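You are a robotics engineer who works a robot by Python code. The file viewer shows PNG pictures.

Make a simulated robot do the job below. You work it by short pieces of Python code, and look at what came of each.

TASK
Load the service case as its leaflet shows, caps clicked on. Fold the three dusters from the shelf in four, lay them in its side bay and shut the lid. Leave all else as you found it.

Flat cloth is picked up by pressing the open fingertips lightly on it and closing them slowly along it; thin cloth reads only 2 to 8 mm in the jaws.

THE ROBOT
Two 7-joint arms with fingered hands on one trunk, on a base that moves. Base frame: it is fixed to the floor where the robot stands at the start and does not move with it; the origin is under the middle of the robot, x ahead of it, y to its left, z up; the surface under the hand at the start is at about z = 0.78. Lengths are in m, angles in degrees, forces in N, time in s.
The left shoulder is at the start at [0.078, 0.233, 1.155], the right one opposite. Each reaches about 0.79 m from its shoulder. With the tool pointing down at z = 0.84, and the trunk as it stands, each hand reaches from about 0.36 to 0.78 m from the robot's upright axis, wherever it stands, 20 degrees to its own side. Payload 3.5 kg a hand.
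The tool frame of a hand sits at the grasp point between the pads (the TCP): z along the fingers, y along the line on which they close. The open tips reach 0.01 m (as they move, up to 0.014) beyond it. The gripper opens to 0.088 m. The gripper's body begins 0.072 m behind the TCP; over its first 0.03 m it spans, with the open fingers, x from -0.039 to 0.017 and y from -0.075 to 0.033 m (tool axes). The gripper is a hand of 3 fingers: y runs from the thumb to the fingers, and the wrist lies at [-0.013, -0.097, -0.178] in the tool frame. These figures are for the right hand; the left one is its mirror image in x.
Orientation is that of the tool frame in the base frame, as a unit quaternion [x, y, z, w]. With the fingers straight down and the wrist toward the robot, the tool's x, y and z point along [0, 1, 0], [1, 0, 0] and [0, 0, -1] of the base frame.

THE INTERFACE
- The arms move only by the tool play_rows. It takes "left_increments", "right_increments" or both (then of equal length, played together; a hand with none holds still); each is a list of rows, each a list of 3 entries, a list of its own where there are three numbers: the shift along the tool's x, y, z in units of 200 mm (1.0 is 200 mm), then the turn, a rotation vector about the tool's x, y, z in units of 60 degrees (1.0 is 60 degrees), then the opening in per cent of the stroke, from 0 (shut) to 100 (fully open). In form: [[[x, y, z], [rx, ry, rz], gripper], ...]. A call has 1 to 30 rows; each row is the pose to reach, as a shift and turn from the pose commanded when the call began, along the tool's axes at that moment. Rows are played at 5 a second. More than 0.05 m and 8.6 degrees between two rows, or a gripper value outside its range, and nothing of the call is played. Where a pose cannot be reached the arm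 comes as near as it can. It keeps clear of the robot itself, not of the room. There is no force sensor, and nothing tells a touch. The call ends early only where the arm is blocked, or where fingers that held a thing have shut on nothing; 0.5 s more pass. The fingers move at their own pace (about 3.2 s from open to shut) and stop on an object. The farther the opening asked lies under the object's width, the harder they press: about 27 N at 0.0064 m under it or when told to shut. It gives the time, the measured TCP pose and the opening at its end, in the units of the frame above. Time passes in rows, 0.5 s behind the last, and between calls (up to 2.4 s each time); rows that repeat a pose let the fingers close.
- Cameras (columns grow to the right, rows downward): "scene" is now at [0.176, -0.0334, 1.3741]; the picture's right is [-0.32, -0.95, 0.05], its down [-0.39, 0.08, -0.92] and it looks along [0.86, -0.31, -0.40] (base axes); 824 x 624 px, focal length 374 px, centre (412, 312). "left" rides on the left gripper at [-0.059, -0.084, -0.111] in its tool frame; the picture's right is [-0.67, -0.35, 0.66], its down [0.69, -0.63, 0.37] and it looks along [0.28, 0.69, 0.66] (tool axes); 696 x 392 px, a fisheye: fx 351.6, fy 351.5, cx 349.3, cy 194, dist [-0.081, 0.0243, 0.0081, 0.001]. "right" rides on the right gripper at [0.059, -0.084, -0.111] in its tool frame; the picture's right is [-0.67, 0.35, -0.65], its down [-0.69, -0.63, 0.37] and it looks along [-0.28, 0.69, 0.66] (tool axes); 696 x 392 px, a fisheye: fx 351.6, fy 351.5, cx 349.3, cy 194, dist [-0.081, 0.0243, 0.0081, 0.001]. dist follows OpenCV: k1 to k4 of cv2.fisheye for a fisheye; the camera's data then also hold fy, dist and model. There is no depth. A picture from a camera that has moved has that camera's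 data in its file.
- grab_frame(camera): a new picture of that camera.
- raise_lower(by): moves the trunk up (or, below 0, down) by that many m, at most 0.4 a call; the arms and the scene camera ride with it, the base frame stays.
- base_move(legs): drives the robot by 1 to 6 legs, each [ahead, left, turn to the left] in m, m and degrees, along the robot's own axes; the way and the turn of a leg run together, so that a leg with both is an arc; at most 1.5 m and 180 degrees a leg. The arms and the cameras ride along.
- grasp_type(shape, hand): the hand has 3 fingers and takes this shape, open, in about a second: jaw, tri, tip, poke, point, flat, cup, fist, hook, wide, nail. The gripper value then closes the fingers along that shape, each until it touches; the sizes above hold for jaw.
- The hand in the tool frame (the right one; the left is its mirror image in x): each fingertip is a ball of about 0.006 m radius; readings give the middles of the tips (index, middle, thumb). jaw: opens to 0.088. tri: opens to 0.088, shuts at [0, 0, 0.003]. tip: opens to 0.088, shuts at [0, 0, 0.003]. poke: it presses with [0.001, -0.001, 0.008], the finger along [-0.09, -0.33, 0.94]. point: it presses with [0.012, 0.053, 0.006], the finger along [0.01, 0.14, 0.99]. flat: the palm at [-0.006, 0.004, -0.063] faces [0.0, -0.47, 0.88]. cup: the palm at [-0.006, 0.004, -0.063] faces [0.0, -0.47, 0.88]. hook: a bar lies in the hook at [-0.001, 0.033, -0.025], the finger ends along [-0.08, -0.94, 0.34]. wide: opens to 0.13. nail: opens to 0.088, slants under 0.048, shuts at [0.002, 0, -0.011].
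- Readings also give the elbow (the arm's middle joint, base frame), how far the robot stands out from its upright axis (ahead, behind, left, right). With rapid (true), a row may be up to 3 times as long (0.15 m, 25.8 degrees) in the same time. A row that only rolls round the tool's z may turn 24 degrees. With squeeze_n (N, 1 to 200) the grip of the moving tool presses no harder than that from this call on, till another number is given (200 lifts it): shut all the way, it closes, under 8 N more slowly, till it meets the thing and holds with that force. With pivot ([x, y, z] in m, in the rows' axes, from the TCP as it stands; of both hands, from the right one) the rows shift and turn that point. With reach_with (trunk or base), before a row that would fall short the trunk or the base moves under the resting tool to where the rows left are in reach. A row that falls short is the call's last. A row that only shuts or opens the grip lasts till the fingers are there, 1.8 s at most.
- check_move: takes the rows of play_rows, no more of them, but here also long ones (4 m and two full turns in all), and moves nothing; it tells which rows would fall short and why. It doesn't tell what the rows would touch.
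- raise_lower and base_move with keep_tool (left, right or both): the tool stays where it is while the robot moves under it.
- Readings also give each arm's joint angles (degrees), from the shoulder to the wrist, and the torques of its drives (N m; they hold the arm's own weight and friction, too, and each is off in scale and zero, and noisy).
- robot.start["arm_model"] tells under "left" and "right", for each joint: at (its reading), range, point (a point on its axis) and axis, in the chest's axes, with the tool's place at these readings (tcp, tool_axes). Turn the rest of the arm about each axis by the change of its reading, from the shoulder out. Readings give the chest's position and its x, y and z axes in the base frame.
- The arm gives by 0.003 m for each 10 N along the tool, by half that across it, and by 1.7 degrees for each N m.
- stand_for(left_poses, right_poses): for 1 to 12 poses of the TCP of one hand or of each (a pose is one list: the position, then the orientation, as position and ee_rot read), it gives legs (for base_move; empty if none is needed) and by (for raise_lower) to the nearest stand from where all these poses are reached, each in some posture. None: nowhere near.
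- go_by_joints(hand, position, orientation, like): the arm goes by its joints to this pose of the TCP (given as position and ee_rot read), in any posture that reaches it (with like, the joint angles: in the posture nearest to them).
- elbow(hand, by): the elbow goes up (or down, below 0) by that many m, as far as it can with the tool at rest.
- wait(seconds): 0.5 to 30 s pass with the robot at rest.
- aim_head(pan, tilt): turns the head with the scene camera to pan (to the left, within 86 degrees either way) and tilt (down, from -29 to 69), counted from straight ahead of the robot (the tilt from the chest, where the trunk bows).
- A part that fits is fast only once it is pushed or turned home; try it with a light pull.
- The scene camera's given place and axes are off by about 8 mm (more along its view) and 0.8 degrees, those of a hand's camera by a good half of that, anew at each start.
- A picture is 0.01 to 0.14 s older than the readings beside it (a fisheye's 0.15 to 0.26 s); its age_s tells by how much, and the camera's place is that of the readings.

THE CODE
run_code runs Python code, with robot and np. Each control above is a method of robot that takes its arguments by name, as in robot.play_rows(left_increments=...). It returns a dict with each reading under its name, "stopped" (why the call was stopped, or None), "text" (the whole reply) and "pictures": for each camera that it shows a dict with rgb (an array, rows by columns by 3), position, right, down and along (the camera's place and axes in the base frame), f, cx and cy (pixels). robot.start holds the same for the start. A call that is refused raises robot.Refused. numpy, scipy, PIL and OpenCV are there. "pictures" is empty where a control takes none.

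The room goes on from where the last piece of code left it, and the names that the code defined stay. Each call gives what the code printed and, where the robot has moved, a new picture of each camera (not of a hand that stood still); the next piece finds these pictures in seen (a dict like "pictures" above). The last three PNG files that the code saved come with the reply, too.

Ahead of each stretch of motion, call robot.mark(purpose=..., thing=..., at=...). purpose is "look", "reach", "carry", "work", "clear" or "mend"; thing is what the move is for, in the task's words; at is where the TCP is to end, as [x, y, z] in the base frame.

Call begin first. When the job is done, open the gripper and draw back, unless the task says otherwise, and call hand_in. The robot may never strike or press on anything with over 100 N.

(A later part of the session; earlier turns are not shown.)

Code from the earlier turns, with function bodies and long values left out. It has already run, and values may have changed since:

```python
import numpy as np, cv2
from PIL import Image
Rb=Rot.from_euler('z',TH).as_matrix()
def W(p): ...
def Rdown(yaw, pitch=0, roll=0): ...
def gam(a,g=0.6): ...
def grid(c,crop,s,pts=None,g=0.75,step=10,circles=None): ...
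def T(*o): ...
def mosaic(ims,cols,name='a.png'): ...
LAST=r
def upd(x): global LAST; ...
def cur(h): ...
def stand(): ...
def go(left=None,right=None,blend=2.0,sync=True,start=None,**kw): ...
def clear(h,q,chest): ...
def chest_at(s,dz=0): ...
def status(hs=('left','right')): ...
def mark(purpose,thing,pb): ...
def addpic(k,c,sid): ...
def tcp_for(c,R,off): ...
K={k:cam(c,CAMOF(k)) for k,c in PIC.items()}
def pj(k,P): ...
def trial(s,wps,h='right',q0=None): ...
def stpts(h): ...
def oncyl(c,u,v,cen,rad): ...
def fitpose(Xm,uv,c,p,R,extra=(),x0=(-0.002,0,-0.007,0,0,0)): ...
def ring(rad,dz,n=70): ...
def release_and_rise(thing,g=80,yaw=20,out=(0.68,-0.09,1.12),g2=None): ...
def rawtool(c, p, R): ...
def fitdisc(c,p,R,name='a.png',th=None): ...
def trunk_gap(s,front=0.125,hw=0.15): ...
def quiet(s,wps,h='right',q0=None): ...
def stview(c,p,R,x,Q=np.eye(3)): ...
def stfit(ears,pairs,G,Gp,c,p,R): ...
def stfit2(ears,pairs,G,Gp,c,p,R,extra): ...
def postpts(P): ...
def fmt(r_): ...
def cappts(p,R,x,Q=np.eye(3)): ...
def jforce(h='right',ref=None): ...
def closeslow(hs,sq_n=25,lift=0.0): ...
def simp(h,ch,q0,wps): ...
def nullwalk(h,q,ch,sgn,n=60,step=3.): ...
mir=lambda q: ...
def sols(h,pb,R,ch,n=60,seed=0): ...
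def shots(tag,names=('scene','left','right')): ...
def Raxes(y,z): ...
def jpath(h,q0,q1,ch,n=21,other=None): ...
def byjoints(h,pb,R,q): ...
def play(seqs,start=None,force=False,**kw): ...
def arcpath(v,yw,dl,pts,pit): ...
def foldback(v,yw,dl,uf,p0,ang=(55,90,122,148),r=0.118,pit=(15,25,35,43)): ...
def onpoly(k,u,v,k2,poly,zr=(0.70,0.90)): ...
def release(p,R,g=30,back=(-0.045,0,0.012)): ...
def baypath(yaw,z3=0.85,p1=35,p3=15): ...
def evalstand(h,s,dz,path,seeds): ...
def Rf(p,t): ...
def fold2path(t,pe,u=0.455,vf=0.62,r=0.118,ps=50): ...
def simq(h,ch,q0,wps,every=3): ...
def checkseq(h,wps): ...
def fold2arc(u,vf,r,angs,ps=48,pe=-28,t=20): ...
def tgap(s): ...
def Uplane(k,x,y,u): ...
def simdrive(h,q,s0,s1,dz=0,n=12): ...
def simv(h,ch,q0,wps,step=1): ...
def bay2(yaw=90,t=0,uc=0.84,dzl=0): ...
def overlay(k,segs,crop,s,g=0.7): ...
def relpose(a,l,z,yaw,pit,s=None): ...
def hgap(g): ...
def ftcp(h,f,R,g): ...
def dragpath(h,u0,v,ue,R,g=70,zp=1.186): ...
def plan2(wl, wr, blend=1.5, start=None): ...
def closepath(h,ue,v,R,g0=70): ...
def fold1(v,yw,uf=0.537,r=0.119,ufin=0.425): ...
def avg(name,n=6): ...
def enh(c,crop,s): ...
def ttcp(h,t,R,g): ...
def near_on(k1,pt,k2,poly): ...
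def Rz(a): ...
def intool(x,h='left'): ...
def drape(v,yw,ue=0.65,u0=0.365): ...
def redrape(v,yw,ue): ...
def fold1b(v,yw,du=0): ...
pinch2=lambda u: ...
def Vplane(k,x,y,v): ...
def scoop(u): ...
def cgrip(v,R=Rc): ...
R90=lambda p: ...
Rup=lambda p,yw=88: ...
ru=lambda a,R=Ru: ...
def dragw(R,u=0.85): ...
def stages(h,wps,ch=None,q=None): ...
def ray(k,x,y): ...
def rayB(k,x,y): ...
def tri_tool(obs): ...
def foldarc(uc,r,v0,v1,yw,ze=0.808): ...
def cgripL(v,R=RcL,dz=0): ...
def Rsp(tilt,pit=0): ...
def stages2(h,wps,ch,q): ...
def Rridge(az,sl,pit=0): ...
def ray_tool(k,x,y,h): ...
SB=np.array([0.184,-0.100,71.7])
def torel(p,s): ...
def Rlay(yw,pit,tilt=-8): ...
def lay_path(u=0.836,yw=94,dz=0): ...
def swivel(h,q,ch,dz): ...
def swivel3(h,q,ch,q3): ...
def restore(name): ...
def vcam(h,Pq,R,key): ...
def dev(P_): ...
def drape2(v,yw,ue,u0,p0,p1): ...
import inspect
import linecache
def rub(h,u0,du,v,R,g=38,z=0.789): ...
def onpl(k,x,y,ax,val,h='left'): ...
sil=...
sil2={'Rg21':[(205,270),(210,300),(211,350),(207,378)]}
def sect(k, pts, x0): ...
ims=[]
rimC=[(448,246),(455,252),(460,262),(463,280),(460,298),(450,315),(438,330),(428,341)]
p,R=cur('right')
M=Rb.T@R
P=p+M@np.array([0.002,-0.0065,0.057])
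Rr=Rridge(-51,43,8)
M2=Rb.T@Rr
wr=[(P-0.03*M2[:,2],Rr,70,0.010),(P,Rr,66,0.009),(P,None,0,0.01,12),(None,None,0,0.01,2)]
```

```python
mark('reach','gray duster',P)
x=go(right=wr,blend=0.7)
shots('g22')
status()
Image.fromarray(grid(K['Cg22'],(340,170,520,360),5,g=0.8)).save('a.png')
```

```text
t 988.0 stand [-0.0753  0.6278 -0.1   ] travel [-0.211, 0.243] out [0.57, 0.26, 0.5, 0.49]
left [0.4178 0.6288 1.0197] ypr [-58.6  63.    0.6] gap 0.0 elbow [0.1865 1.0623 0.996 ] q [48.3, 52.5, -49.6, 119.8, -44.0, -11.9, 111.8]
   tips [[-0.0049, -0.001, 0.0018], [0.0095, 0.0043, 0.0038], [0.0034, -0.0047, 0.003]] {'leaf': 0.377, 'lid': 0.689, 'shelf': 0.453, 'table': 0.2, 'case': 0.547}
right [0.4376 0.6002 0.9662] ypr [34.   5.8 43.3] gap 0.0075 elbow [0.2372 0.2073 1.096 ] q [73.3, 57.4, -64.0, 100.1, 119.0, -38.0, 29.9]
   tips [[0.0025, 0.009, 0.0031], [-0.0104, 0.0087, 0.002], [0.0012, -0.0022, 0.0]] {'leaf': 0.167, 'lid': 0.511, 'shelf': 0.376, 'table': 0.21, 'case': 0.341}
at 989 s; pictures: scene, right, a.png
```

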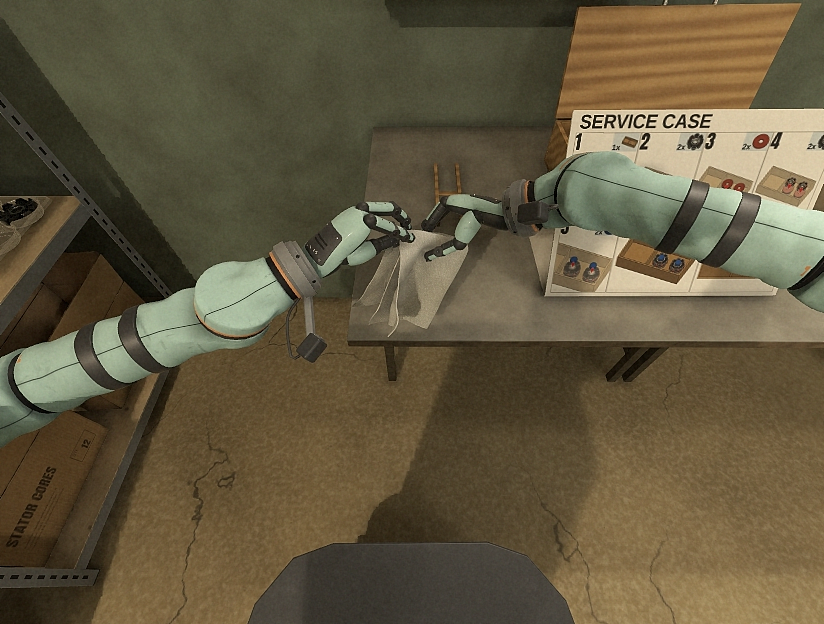

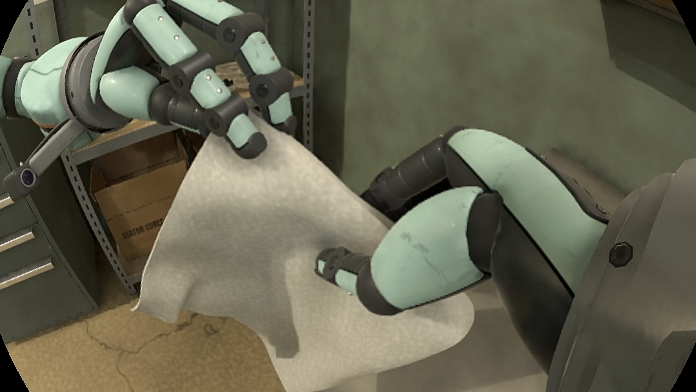

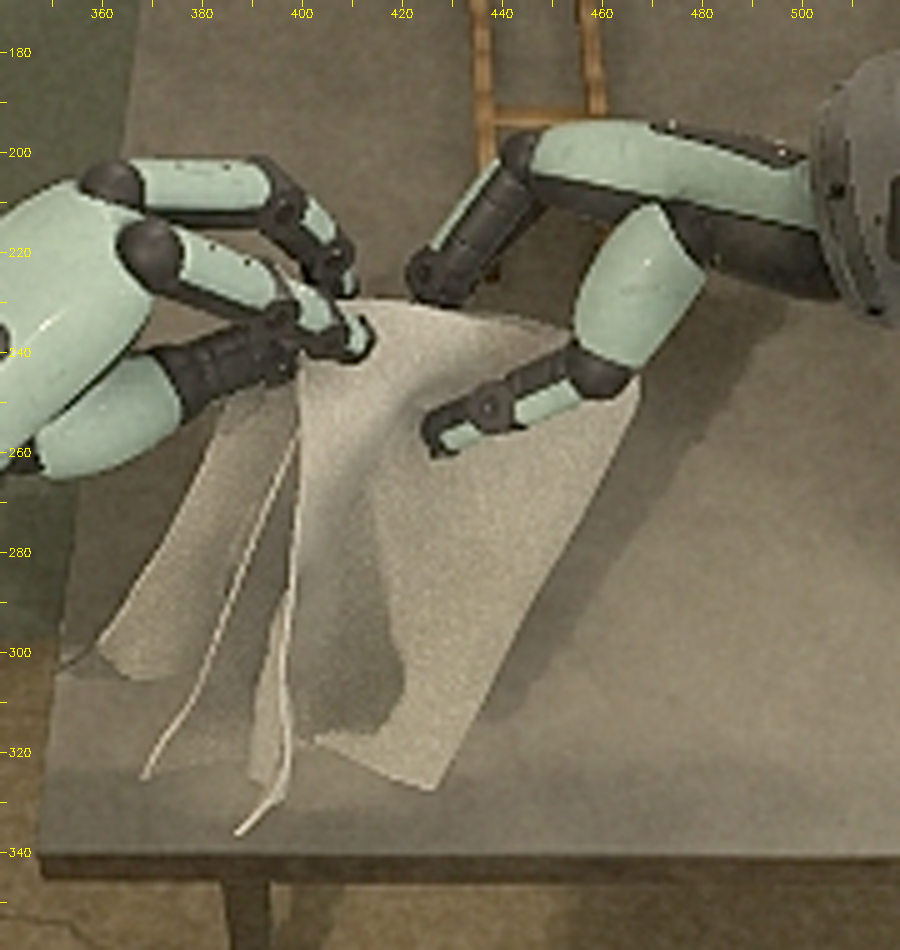

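```python
pl,Rl=cur('left');Ml=Rb.T@Rl
wl=[(pl,Rl,22,0.01,4),(pl-0.04*Ml[:,2]+[0,0,0.004],Rl,30,0.01),((0.37,0.73,1.04),Rdown(-40,55),36,0.02)]
stages('left',wl)
mark('clear','gray duster',wl[-1][0])
x=go(left=wl,blend=0.8)
if x.get('short'):
    print('continue');x=go(left=wl[1:],blend=0.8)
wr=[((0.47,0.58,1.0),Rdown(25,14),0,0.012)]
stages('right',wr)
mark('carry','gray duster',wr[-1][0])
x=go(right=wr)
shots('g23')
status()
Image.fromarray(grid(K['Cg23'],(380,160,520,320),6,g=0.8)).save('a.png')
Image.fromarray(grid(K['Lg23'],(400,110,630,380),4,g=0.7)).save('b.png')
```

```text
[0.418 0.629 1.02 ] err 0.0000 ext 0.348 dq 0 margin J4 24 leaf 0.374 lid 0.686 shelf 0.451 table 0.197 case 0.544 q [ 48  52 -49 119 -45 -11 112] elb [0.19 1.06 0.99]
[0.399 0.659 1.042] err 0.0001 ext 0.346 dq 2 margin J4 18 leaf 0.376 lid 0.688 shelf 0.452 table 0.199 case 0.546 q [ 46  60 -46 126 -42 -11 114] elb [0.17 1.09 1.02]
[0.37 0.73 1.04] err 0.0046 ext 0.313 dq 8 margin J4 0 leaf 0.420 lid 0.729 shelf 0.469 table 0.237 case 0.590 q [ 49  79 -54 144 -16 -43 113] elb [0.13 1.14 1.1 ]
Traceback (most recent call last):
  File "code462", line 5, in <module>
    x=go(left=wl,blend=0.8)
  File "code17", line 47, in go
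    def go(left=None,right=None,blend=2.0,sync=True,start=None,**kw): return play(plan(left,right,blend,sync,start),start,**kw)
                                                                             ~~~~^^^^^^^^^^^^^^^^^^^^^^^^^^^^^^^^^^^^^^^^^^^^^^
  File "code154", line 9, in play
    assert em<0.002,(h,'would fall short',em)
           ^^^^^^^^
AssertionError: ('left', 'would fall short', np.float64(0.004649681783120495))
at 989 s; pictures: none, as the robot has not moved
```

```python
wl=[(pl,Rl,22,0.01,4),(pl-0.04*Ml[:,2]+[0,0,0.004],Rl,30,0.01),((0.41,0.745,1.04),Rdown(-42,55),36,0.02)]
stages('left',wl)
mark('clear','gray duster',wl[-1][0])
x=go(left=wl,blend=0.8)
if x.get('short'):
    print('continue');x=go(left=wl[1:],blend=0.8)
wr=[((0.47,0.58,1.0),Rdown(25,14),0,0.012)]
stages('right',wr)
mark('carry','gray duster',wr[-1][0])
x=go(right=wr)
shots('g23')
status()
Image.fromarray(grid(K['Cg23'],(380,160,520,320),6,g=0.8)).save('a.png')
Image.fromarray(grid(K['Lg23'],(400,110,630,380),4,g=0.7)).save('b.png')
```

```text
[0.418 0.629 1.02 ] err 0.0000 ext 0.348 dq 0 margin J4 24 leaf 0.374 lid 0.686 shelf 0.451 table 0.197 case 0.544 q [ 48  52 -49 119 -45 -11 112] elb [0.19 1.06 0.99]
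[0.399 0.659 1.042] err 0.0001 ext 0.346 dq 2 margin J4 18 leaf 0.376 lid 0.688 shelf 0.452 table 0.199 case 0.546 q [ 46  60 -46 126 -42 -11 114] elb [0.17 1.09 1.02]
[0.41  0.745 1.04 ] err 0.0001 ext 0.317 dq 4 margin J4 9 leaf 0.418 lid 0.726 shelf 0.465 table 0.235 case 0.588 q [ 49  79 -51 135 -23 -30 115] elb [0.13 1.14 1.1 ]
[0.47 0.58 1.  ] err 0.0001 ext 0.419 dq 12 margin J4 29 leaf 0.172 lid 0.515 shelf 0.377 table 0.213 case 0.346 q [ 96  57 -80 115  65 -65  89] elb [0.26 0.24 1.19]
t 995.1 stand [-0.0753  0.6278 -0.1   ] travel [-0.211, 0.243] out [0.58, 0.26, 0.57, 0.45]
left [0.4104 0.7459 1.04  ] ypr [-42.1  55.   -0.3] gap 0.0319 elbow [0.1283 1.1393 1.101 ] q [48.9, 79.9, -50.9, 135.4, -23.0, -29.7, 116.3]
   tips [[-0.0048, 0.0215, 0.0028], [0.009, 0.0211, 0.0029], [0.0001, -0.0224, 0.0021]] {'leaf': 0.482, 'lid': 0.779, 'shelf': 0.48, 'table': 0.274, 'case': 0.648}
right [0.4696 0.58   1.    ] ypr [24.8 13.9 -0. ] gap 0.007 elbow [0.2594 0.2395 1.187 ] q [96.1, 57.2, -79.3, 115.6, 65.9, -66.8, 89.4]
   tips [[0.0025, 0.009, 0.0031], [-0.0104, 0.0087, 0.002], [0.0006, -0.003, 0.0006]] {'leaf': 0.242, 'lid': 0.573, 'shelf': 0.391, 'table': 0.269, 'case': 0.42}
at 996 s; pictures: scene, right, left, a.png, b.png
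```

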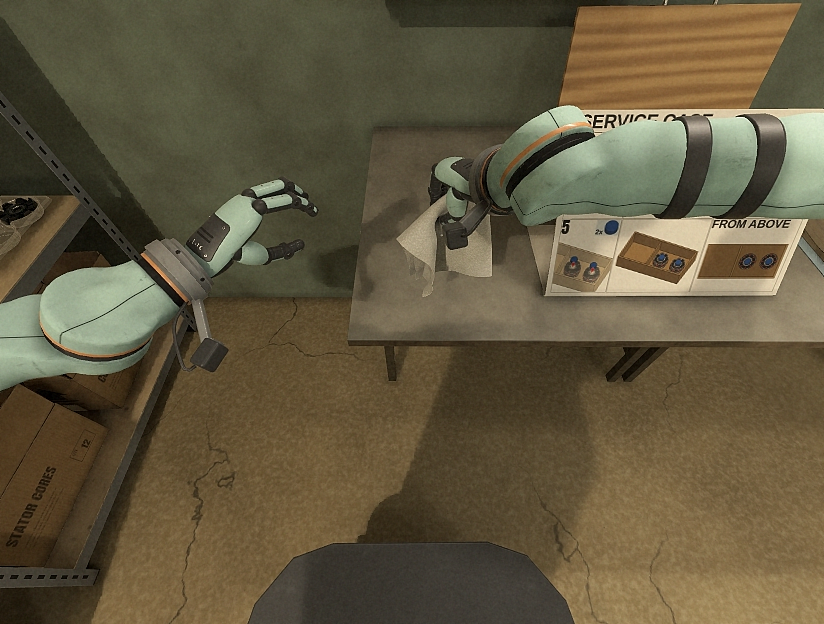

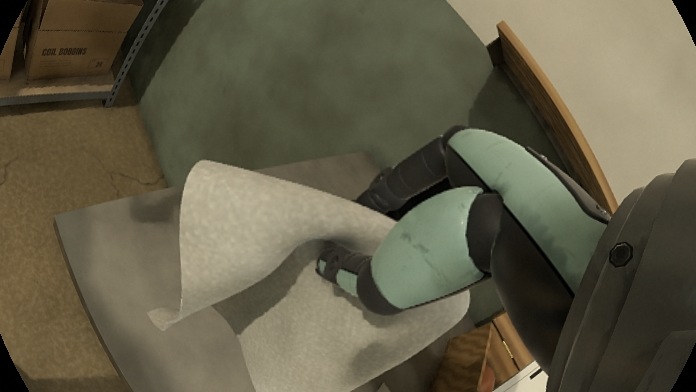

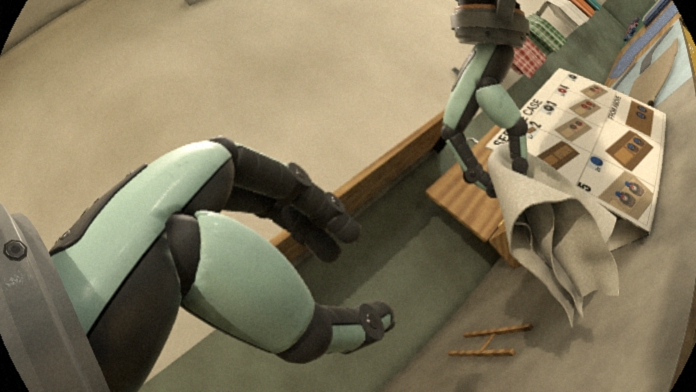

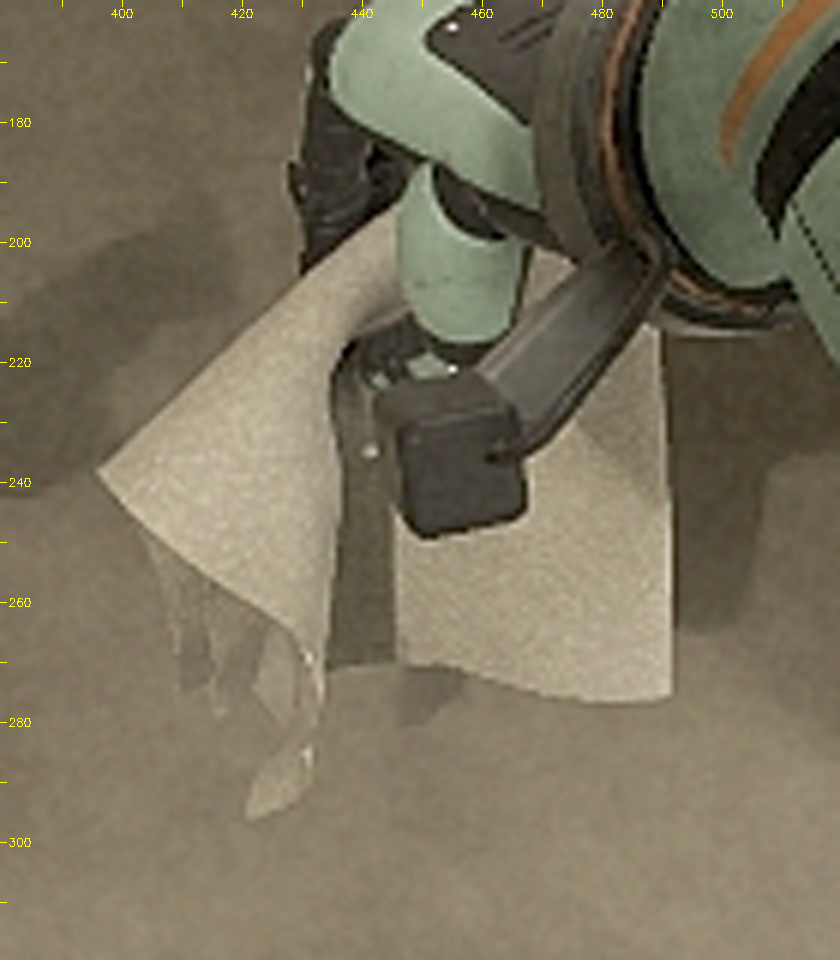

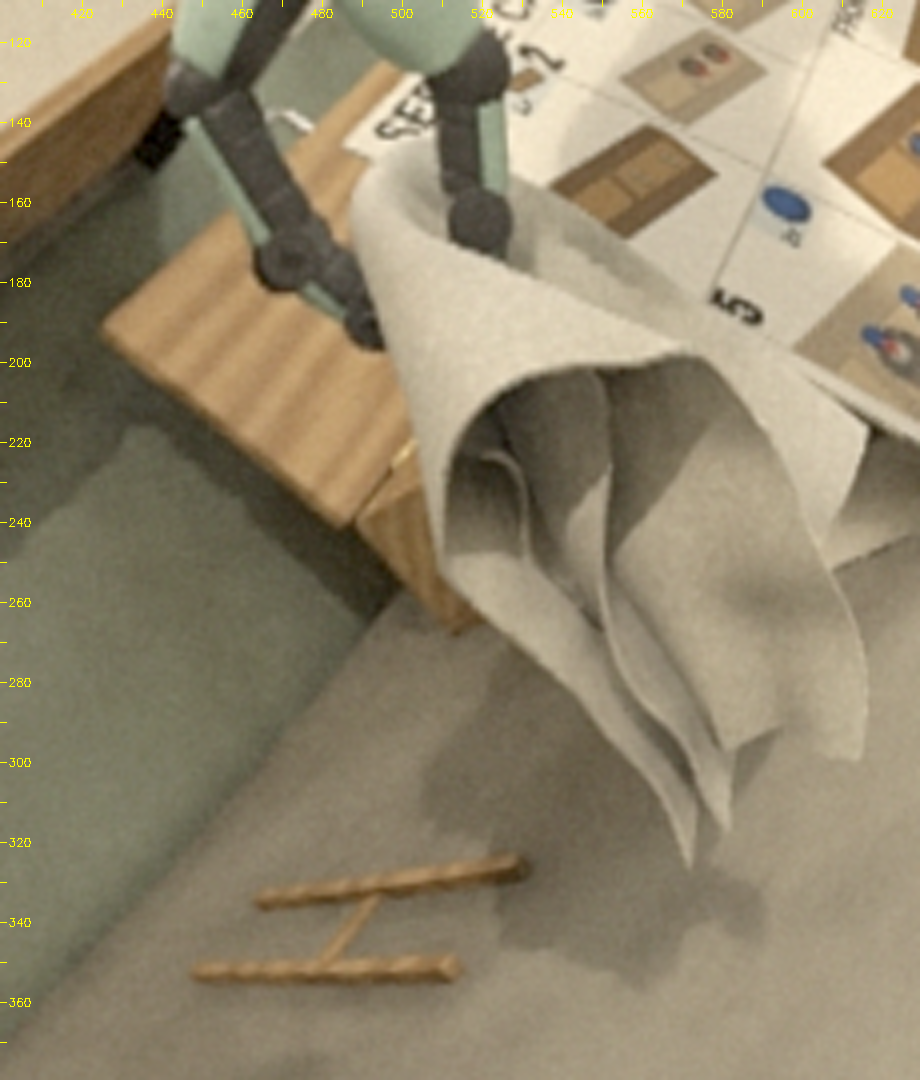

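```python
shots('g24')
f=lambda k:cv2.resize(gam(K[k]['rgb'],0.7),None,fx=0.8,fy=0.8)
mosaic([f(k) for k in ('Rp32','Rp33','Rp35','Rp37','Rp38','Rp39','Rp40','Rp41','Rg24')],3)
mosaic([grid(K['Cp%d'%i],(420,220,640,430),2,g=0.7) for i in (37,38,39,40,41,42)],3,'b.png')
mosaic([grid(K['Lp33'],(400,110,630,380),3,g=0.7),grid(K['Lg24'],(400,110,630,380),3,g=0.7)],2,'c.png')
```

```text
at 996 s; pictures: a.png, b.png, c.png
```

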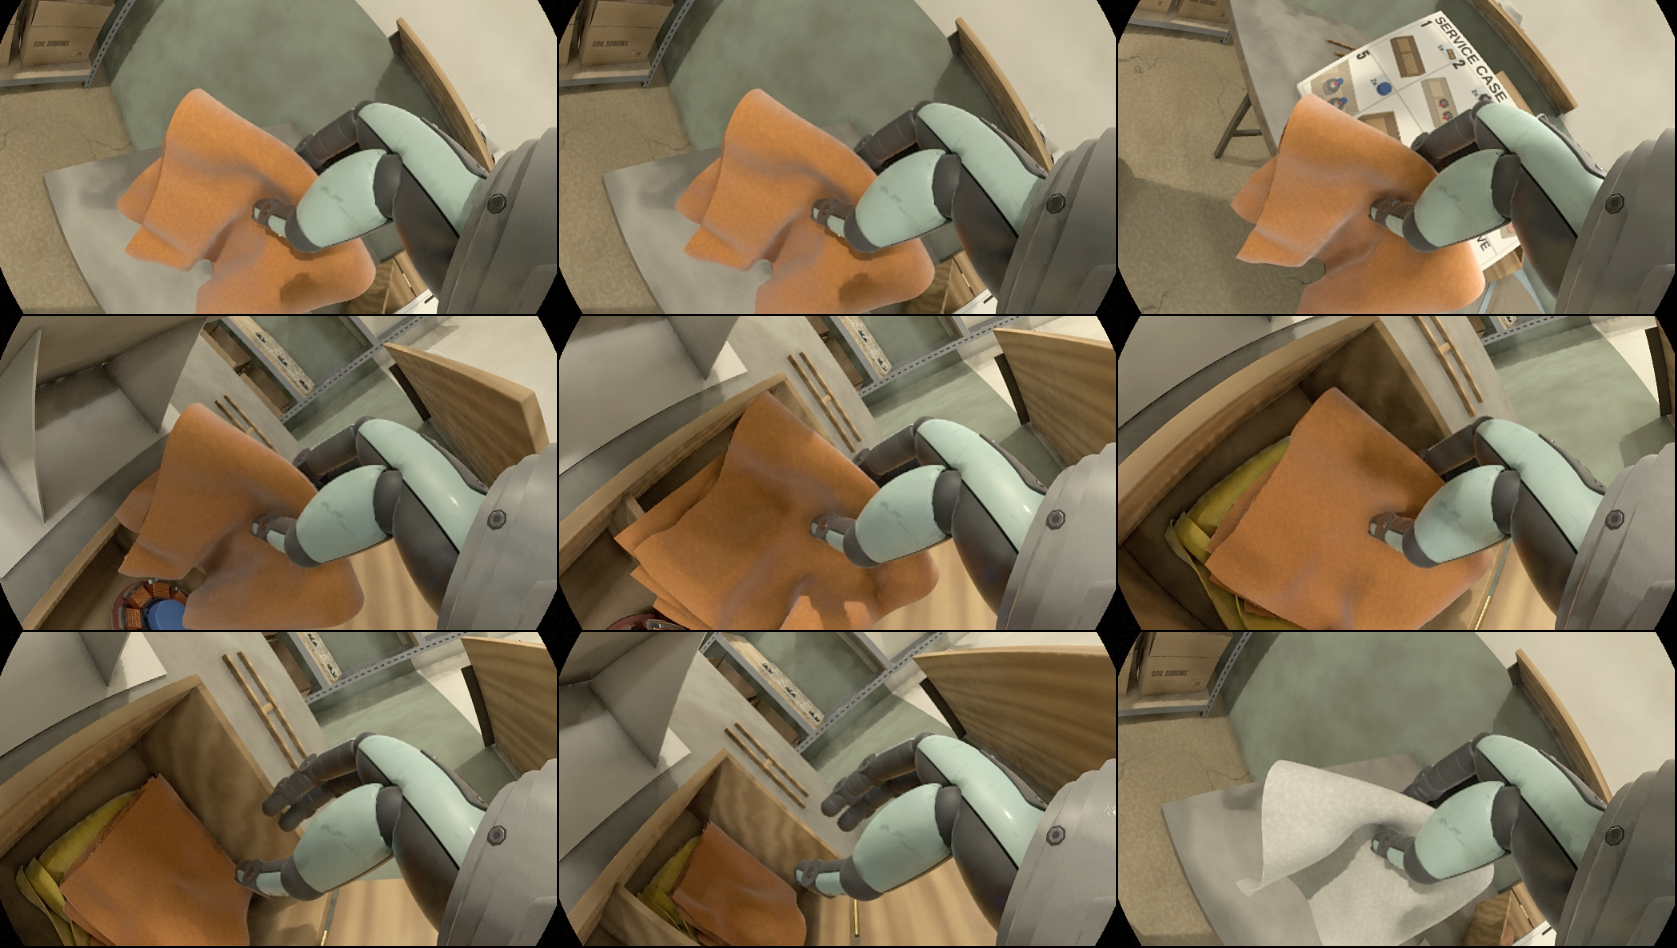

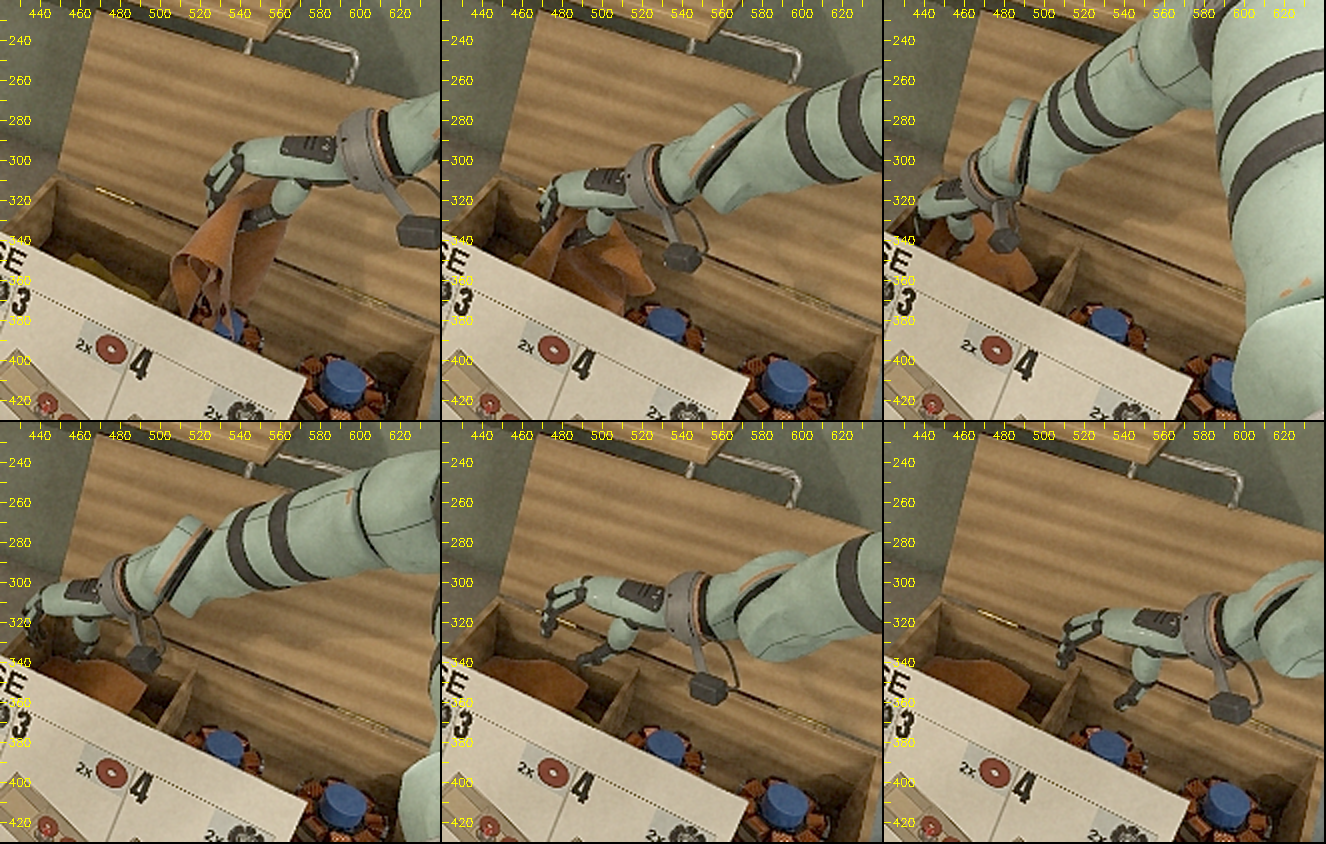

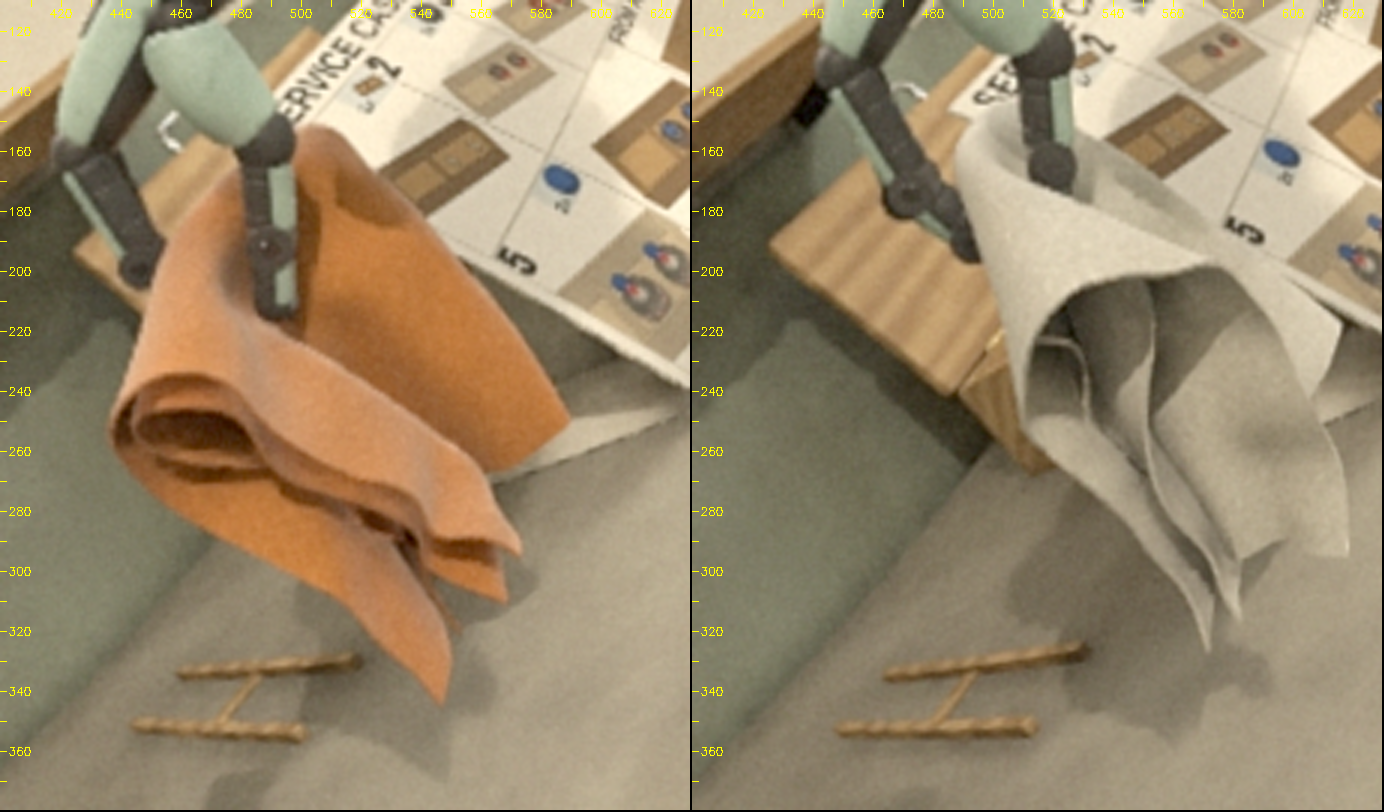

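```python
Image.fromarray(grid(K['Cg24'],(385,200,505,310),8,g=0.8)).save('a.png')
Image.fromarray(grid(K['Lg24'],(480,180,640,345),6,g=0.7)).save('b.png')
Image.fromarray(grid(K['Rg24'],(120,140,490,392),3,g=0.7)).save('c.png')
p0=cur('right')[0]
for nm,o in (('outer thumb open',[('Cg24',422,296),('Lg24',617,297)]),('thumb closed',[('Cg24',492,276),('Lg24',618,215)]),('finger outer',[('Cg24',410,276),('Lg24',573,327)]),('finger inner',[('Cg24',416,279),('Lg24',583,318)]),('crest open',[('Cg24',396,238),('Rg24',200,161)])):
    q,e=T(*o);print(nm,np.round(q-p0,3),intool(q,'right'),e)
```

```text
outer thumb open [-0.039  0.028 -0.117] [ 0.042  -0.0511  0.1077] [0.0012 0.0012]
thumb closed [-0.012 -0.079 -0.105] [-0.0667 -0.0682  0.0911] [0.0015 0.0015]
finger outer [ 0.005  0.046 -0.122] [ 0.0393 -0.006   0.1239] [0.001 0.001]
finger inner [-0.001  0.036 -0.122] [ 0.0332 -0.0154  0.1224] [0.0013 0.0013]
crest open [-0.031  0.063 -0.008] [ 0.0698 -0.0034  0.0075] [0.0025 0.0025]
at 996 s; pictures: a.png, b.png, c.png
```

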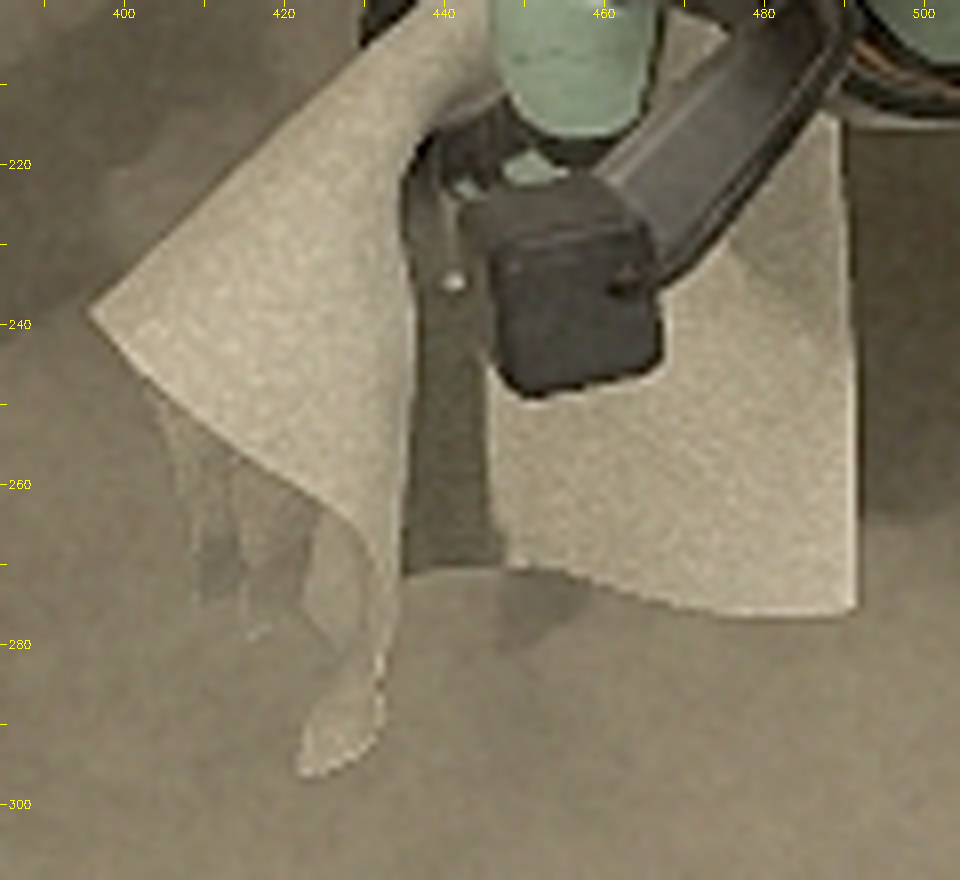

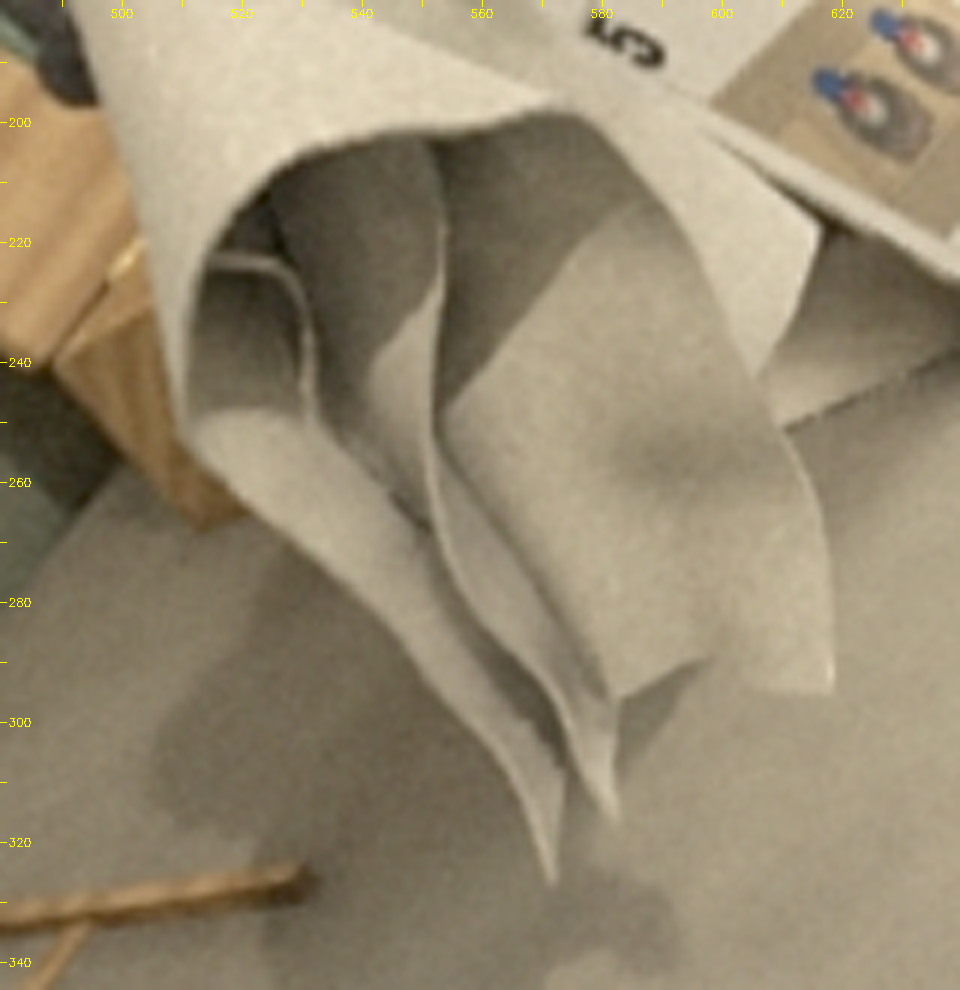

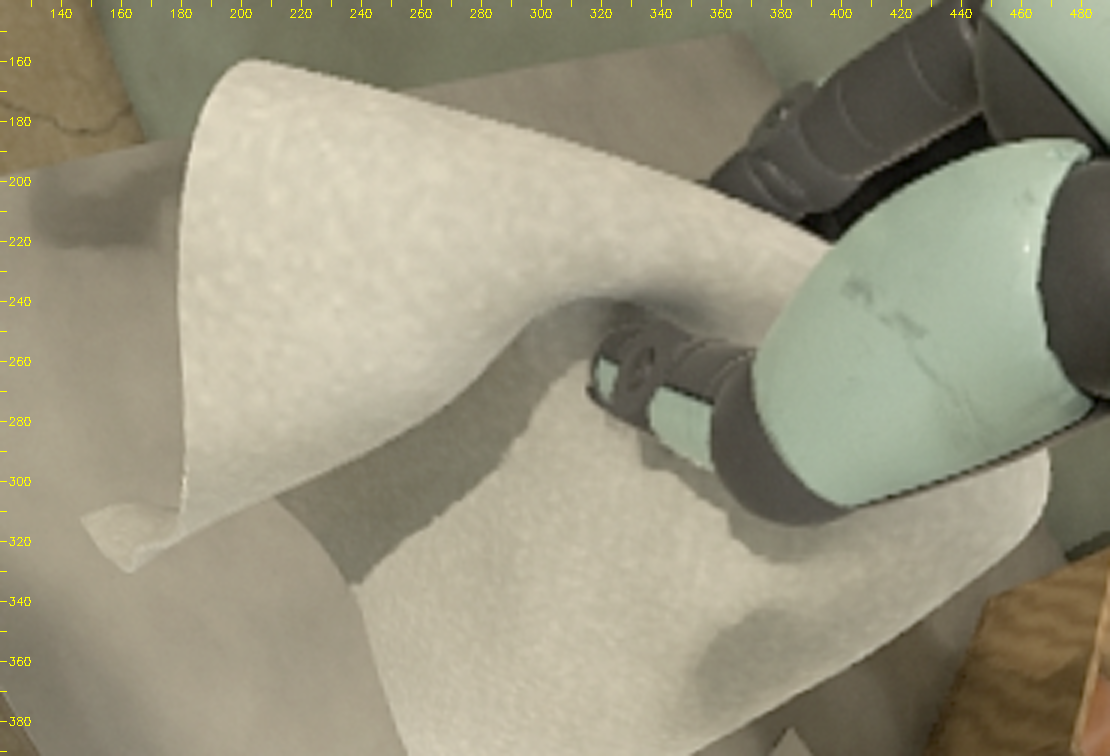

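```python
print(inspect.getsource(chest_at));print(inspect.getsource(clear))
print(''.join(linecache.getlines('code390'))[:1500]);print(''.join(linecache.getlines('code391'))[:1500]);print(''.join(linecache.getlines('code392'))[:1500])
ch=chest_at(stand(),0.08);q0=np.array(LAST['right_joint angles'])
pc,Rc_=relpose(0.3216,-0.558,1.01,20.3,14)
for d in (0.0,0.02):
  for pts in ((30,24,17),(22,20,16)):
    wr=[((0.44+d,0.36,0.99),Rdown(32,pts[0]),0,0.022),((0.37+d,0.19,0.95),Rdown(36,pts[1]),0,0.022),((0.30+d,0.11,0.96),Rdown(30,pts[2]),0,0.02),(pc,Rc_,0,0.02)]
    print(d,pts);q=stages('right',wr,ch,q0)
```

```text
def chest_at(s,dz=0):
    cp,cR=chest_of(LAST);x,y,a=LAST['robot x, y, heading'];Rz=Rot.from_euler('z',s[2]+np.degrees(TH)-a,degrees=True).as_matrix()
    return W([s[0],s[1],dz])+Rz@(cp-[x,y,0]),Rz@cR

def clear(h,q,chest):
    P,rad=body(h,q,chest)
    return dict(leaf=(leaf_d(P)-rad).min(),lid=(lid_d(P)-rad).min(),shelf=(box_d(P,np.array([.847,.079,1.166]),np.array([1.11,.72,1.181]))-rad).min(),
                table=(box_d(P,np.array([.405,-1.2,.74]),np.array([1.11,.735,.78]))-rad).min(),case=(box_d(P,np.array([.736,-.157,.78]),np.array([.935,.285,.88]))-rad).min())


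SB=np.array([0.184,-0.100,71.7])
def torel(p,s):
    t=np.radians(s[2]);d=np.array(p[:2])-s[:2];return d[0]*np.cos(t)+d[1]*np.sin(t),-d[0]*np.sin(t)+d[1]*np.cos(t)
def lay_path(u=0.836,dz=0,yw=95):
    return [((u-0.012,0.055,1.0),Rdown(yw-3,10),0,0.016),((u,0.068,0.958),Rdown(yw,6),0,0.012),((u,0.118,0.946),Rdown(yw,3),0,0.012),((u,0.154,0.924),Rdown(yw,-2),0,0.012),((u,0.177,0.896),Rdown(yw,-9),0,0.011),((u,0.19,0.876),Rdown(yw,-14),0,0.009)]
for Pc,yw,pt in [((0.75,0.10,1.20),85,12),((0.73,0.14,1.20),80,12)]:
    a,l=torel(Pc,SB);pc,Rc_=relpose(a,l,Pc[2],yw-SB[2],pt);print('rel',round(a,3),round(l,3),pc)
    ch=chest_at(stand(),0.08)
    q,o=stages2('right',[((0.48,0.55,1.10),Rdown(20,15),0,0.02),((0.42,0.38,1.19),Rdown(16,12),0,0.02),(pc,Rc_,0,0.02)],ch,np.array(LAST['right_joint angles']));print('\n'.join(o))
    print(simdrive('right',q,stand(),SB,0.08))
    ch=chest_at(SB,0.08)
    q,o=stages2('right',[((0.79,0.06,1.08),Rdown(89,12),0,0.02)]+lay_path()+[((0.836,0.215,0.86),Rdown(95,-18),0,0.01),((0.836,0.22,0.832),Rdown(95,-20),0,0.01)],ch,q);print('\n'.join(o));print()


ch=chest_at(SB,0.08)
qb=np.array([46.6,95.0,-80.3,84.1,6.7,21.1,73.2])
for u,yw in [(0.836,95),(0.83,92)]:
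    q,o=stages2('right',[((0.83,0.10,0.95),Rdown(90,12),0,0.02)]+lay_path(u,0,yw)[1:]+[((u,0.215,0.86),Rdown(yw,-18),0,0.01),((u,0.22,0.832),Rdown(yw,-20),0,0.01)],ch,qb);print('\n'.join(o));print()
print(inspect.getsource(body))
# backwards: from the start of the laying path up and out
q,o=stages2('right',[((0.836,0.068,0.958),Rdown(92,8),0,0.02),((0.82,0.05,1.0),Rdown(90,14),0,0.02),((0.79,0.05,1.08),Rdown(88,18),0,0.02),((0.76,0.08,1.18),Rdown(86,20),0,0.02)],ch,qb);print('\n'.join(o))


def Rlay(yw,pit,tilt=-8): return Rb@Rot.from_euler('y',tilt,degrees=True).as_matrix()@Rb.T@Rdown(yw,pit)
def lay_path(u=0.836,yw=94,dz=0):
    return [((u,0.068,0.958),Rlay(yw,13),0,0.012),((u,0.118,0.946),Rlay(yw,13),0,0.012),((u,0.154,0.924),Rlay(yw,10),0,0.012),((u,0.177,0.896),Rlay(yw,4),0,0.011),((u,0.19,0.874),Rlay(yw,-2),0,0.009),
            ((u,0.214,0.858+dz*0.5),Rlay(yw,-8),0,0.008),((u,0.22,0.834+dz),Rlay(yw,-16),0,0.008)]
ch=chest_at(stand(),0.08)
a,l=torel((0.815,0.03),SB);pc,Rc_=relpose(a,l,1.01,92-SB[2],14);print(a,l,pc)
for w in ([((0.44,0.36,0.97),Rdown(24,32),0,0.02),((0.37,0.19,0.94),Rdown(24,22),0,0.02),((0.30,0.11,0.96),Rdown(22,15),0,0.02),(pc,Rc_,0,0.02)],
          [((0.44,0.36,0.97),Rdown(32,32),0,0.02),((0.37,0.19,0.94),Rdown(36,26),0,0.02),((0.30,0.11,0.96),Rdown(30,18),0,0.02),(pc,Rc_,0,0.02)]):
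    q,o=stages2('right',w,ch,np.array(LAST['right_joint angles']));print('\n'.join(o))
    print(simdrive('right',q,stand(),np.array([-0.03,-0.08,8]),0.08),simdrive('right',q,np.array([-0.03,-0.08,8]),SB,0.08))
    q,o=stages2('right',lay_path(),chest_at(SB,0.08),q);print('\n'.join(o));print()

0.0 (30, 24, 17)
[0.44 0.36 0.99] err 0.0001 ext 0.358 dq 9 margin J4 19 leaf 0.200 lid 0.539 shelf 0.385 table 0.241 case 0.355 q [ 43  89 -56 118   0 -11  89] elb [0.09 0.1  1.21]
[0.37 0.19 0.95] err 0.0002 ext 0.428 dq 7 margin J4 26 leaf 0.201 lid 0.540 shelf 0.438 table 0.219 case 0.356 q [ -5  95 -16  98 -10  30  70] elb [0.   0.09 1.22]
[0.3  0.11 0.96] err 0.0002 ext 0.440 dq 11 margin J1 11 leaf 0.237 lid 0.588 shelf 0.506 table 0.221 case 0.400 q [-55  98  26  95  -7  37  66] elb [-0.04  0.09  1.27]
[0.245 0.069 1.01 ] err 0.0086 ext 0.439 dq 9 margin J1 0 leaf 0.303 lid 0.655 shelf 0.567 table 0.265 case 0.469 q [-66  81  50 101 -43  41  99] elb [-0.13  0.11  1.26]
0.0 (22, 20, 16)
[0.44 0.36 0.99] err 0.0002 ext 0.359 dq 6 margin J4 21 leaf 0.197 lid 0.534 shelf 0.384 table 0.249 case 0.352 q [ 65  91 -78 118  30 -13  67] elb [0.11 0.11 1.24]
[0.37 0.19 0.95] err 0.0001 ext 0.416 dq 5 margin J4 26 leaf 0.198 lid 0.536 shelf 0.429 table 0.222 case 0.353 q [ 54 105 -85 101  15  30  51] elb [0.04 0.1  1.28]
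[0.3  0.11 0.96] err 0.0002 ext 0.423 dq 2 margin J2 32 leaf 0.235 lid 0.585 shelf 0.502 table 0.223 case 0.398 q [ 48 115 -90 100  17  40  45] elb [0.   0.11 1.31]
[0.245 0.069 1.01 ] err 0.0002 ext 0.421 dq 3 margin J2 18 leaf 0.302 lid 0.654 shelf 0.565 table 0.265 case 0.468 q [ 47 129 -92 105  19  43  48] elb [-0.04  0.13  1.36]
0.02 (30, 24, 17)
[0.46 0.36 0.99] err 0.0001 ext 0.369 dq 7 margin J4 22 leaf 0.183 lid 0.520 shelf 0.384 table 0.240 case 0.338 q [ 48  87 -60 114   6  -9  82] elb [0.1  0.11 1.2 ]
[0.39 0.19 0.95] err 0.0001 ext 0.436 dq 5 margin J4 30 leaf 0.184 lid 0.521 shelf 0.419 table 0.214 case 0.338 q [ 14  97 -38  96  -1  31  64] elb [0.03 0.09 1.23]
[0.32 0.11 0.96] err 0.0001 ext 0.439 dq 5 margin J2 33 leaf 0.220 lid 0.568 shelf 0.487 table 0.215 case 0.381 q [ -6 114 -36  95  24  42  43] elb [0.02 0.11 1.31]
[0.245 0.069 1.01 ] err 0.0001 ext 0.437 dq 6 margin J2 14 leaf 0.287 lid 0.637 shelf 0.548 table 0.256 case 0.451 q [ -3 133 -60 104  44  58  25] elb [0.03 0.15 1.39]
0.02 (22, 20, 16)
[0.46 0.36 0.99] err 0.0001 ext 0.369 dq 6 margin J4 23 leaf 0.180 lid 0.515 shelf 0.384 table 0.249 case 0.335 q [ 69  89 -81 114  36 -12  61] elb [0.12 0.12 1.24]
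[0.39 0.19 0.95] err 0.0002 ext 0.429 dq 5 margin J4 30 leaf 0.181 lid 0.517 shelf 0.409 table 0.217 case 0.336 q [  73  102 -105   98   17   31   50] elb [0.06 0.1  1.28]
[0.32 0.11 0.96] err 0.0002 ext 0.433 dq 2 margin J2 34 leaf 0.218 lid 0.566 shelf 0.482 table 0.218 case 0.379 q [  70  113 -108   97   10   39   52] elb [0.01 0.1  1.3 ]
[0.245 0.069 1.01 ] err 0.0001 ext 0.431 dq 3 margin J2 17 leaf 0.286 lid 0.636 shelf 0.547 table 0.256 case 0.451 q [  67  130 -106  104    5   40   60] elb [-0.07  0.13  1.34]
at 996 s; pictures: none, as the robot has not moved
```

```python
mark('carry','gray duster',(0.838,0.22,0.85))
upd(robot.raise_lower(by=0.08))
wr=[((0.443,0.36,0.99),Rdown(32,23),0,0.02),((0.373,0.19,0.95),Rdown(36,20),0,0.02),((0.303,0.11,0.96),Rdown(30,16),0,0.02),(pc,Rc_,0,0.018)]
pL,RL_=relpose(0.52,0.19,1.05,-8,38)
wl=[(pL,RL_,36,0.02)]
stages('right',wr);stages('left',wl)
x=go(left=wl,right=wr,sync=False)
status()
shots('g25',('scene','right'))
qr=LAST['right_joint angles'];ql=LAST['left_joint angles'];via=np.array([-0.03,-0.08,8])
for h,q in (('right',qr),('left',ql)): print(h,simdrive(h,q,stand(),via),simdrive(h,q,via,SB))
```

```text
[0.443 0.36  0.99 ] err 0.0001 ext 0.387 dq 6 margin J4 28 leaf 0.195 lid 0.532 shelf 0.384 table 0.248 case 0.350 q [ 51  83 -64 111  55 -15  39] elb [0.09 0.11 1.21]
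[0.373 0.19  0.95 ] err 0.0002 ext 0.440 dq 18 margin J3 18 leaf 0.196 lid 0.533 shelf 0.427 table 0.221 case 0.351 q [  87   96 -129   95   28   34   40] elb [0.06 0.11 1.29]
[0.303 0.11  0.96 ] err 0.0001 ext 0.443 dq 3 margin J3 12 leaf 0.233 lid 0.582 shelf 0.499 table 0.222 case 0.395 q [  92  109 -135   94   10   39   51] elb [-0.01  0.1   1.3 ]
[0.245 0.069 1.01 ] err 0.0002 ext 0.441 dq 6 margin J3 12 leaf 0.300 lid 0.652 shelf 0.563 table 0.264 case 0.466 q [  87  127 -121  101  -15   37   78] elb [-0.1   0.11  1.31]
[0.445 0.817 1.05 ] err 0.0001 ext 0.307 dq 9 margin J4 13 leaf 0.490 lid 0.786 shelf 0.458 table 0.300 case 0.662 q [ 30  52 -31 129  22 -73  79] elb [0.11 1.08 1.05]
t 1006.0 stand [-0.0753  0.6278 -0.1   ] travel [-0.291, 0.163] out [0.55, 0.26, 0.53, 0.67]
left [0.4444 0.8153 1.0508] ypr [-8.2 38.3  0.1] gap 0.0319 elbow [0.1053 1.083  1.052 ] q [29.5, 52.0, -30.6, 129.2, 21.8, -73.1, 79.2]
   tips [[-0.0048, 0.0215, 0.0028], [0.009, 0.0211, 0.0029], [0.0001, -0.0224, 0.0021]] {'leaf': 0.491, 'lid': 0.789, 'shelf': 0.461, 'table': 0.303, 'case': 0.664}
right [0.2457 0.0686 1.0085] ypr [20.1 14.1  0.5] gap 0.0068 elbow [-0.0927  0.1141  1.321 ] q [79.3, 126.1, -116.0, 101.5, -8.7, 36.7, 73.1]
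   tips [[0.0025, 0.009, 0.0031], [-0.0106, 0.0088, 0.003], [0.0006, -0.003, 0.0006]] {'leaf': 0.376, 'lid': 0.721, 'shelf': 0.614, 'table': 0.337, 'case': 0.539}
right ({'leaf': 0.363, 'lid': 0.68, 'shelf': 0.613, 'table': 0.286, 'case': 0.507, 'cloth-leaf': 0.263, 'trunk': 0.286}, array([ 0.364, -0.589,  1.011])) ({'leaf': 0.103, 'lid': 0.114, 'shelf': 0.089, 'table': 0.277, 'case': 0.177, 'cloth-leaf': 0.16, 'trunk': 0.039}, array([0.815, 0.028, 1.011]))
left ({'leaf': 0.233, 'lid': 0.561, 'shelf': 0.436, 'table': 0.295, 'case': 0.388, 'cloth-leaf': 0.115, 'trunk': 0.286}, array([0.455, 0.178, 1.054])) ({'leaf': 0.233, 'lid': 0.561, 'shelf': 0.436, 'table': 0.295, 'case': 0.388, 'cloth-leaf': 0.115, 'trunk': 0.039}, array([0.167, 0.45 , 1.054]))
at 1006 s; pictures: scene, right, left
```

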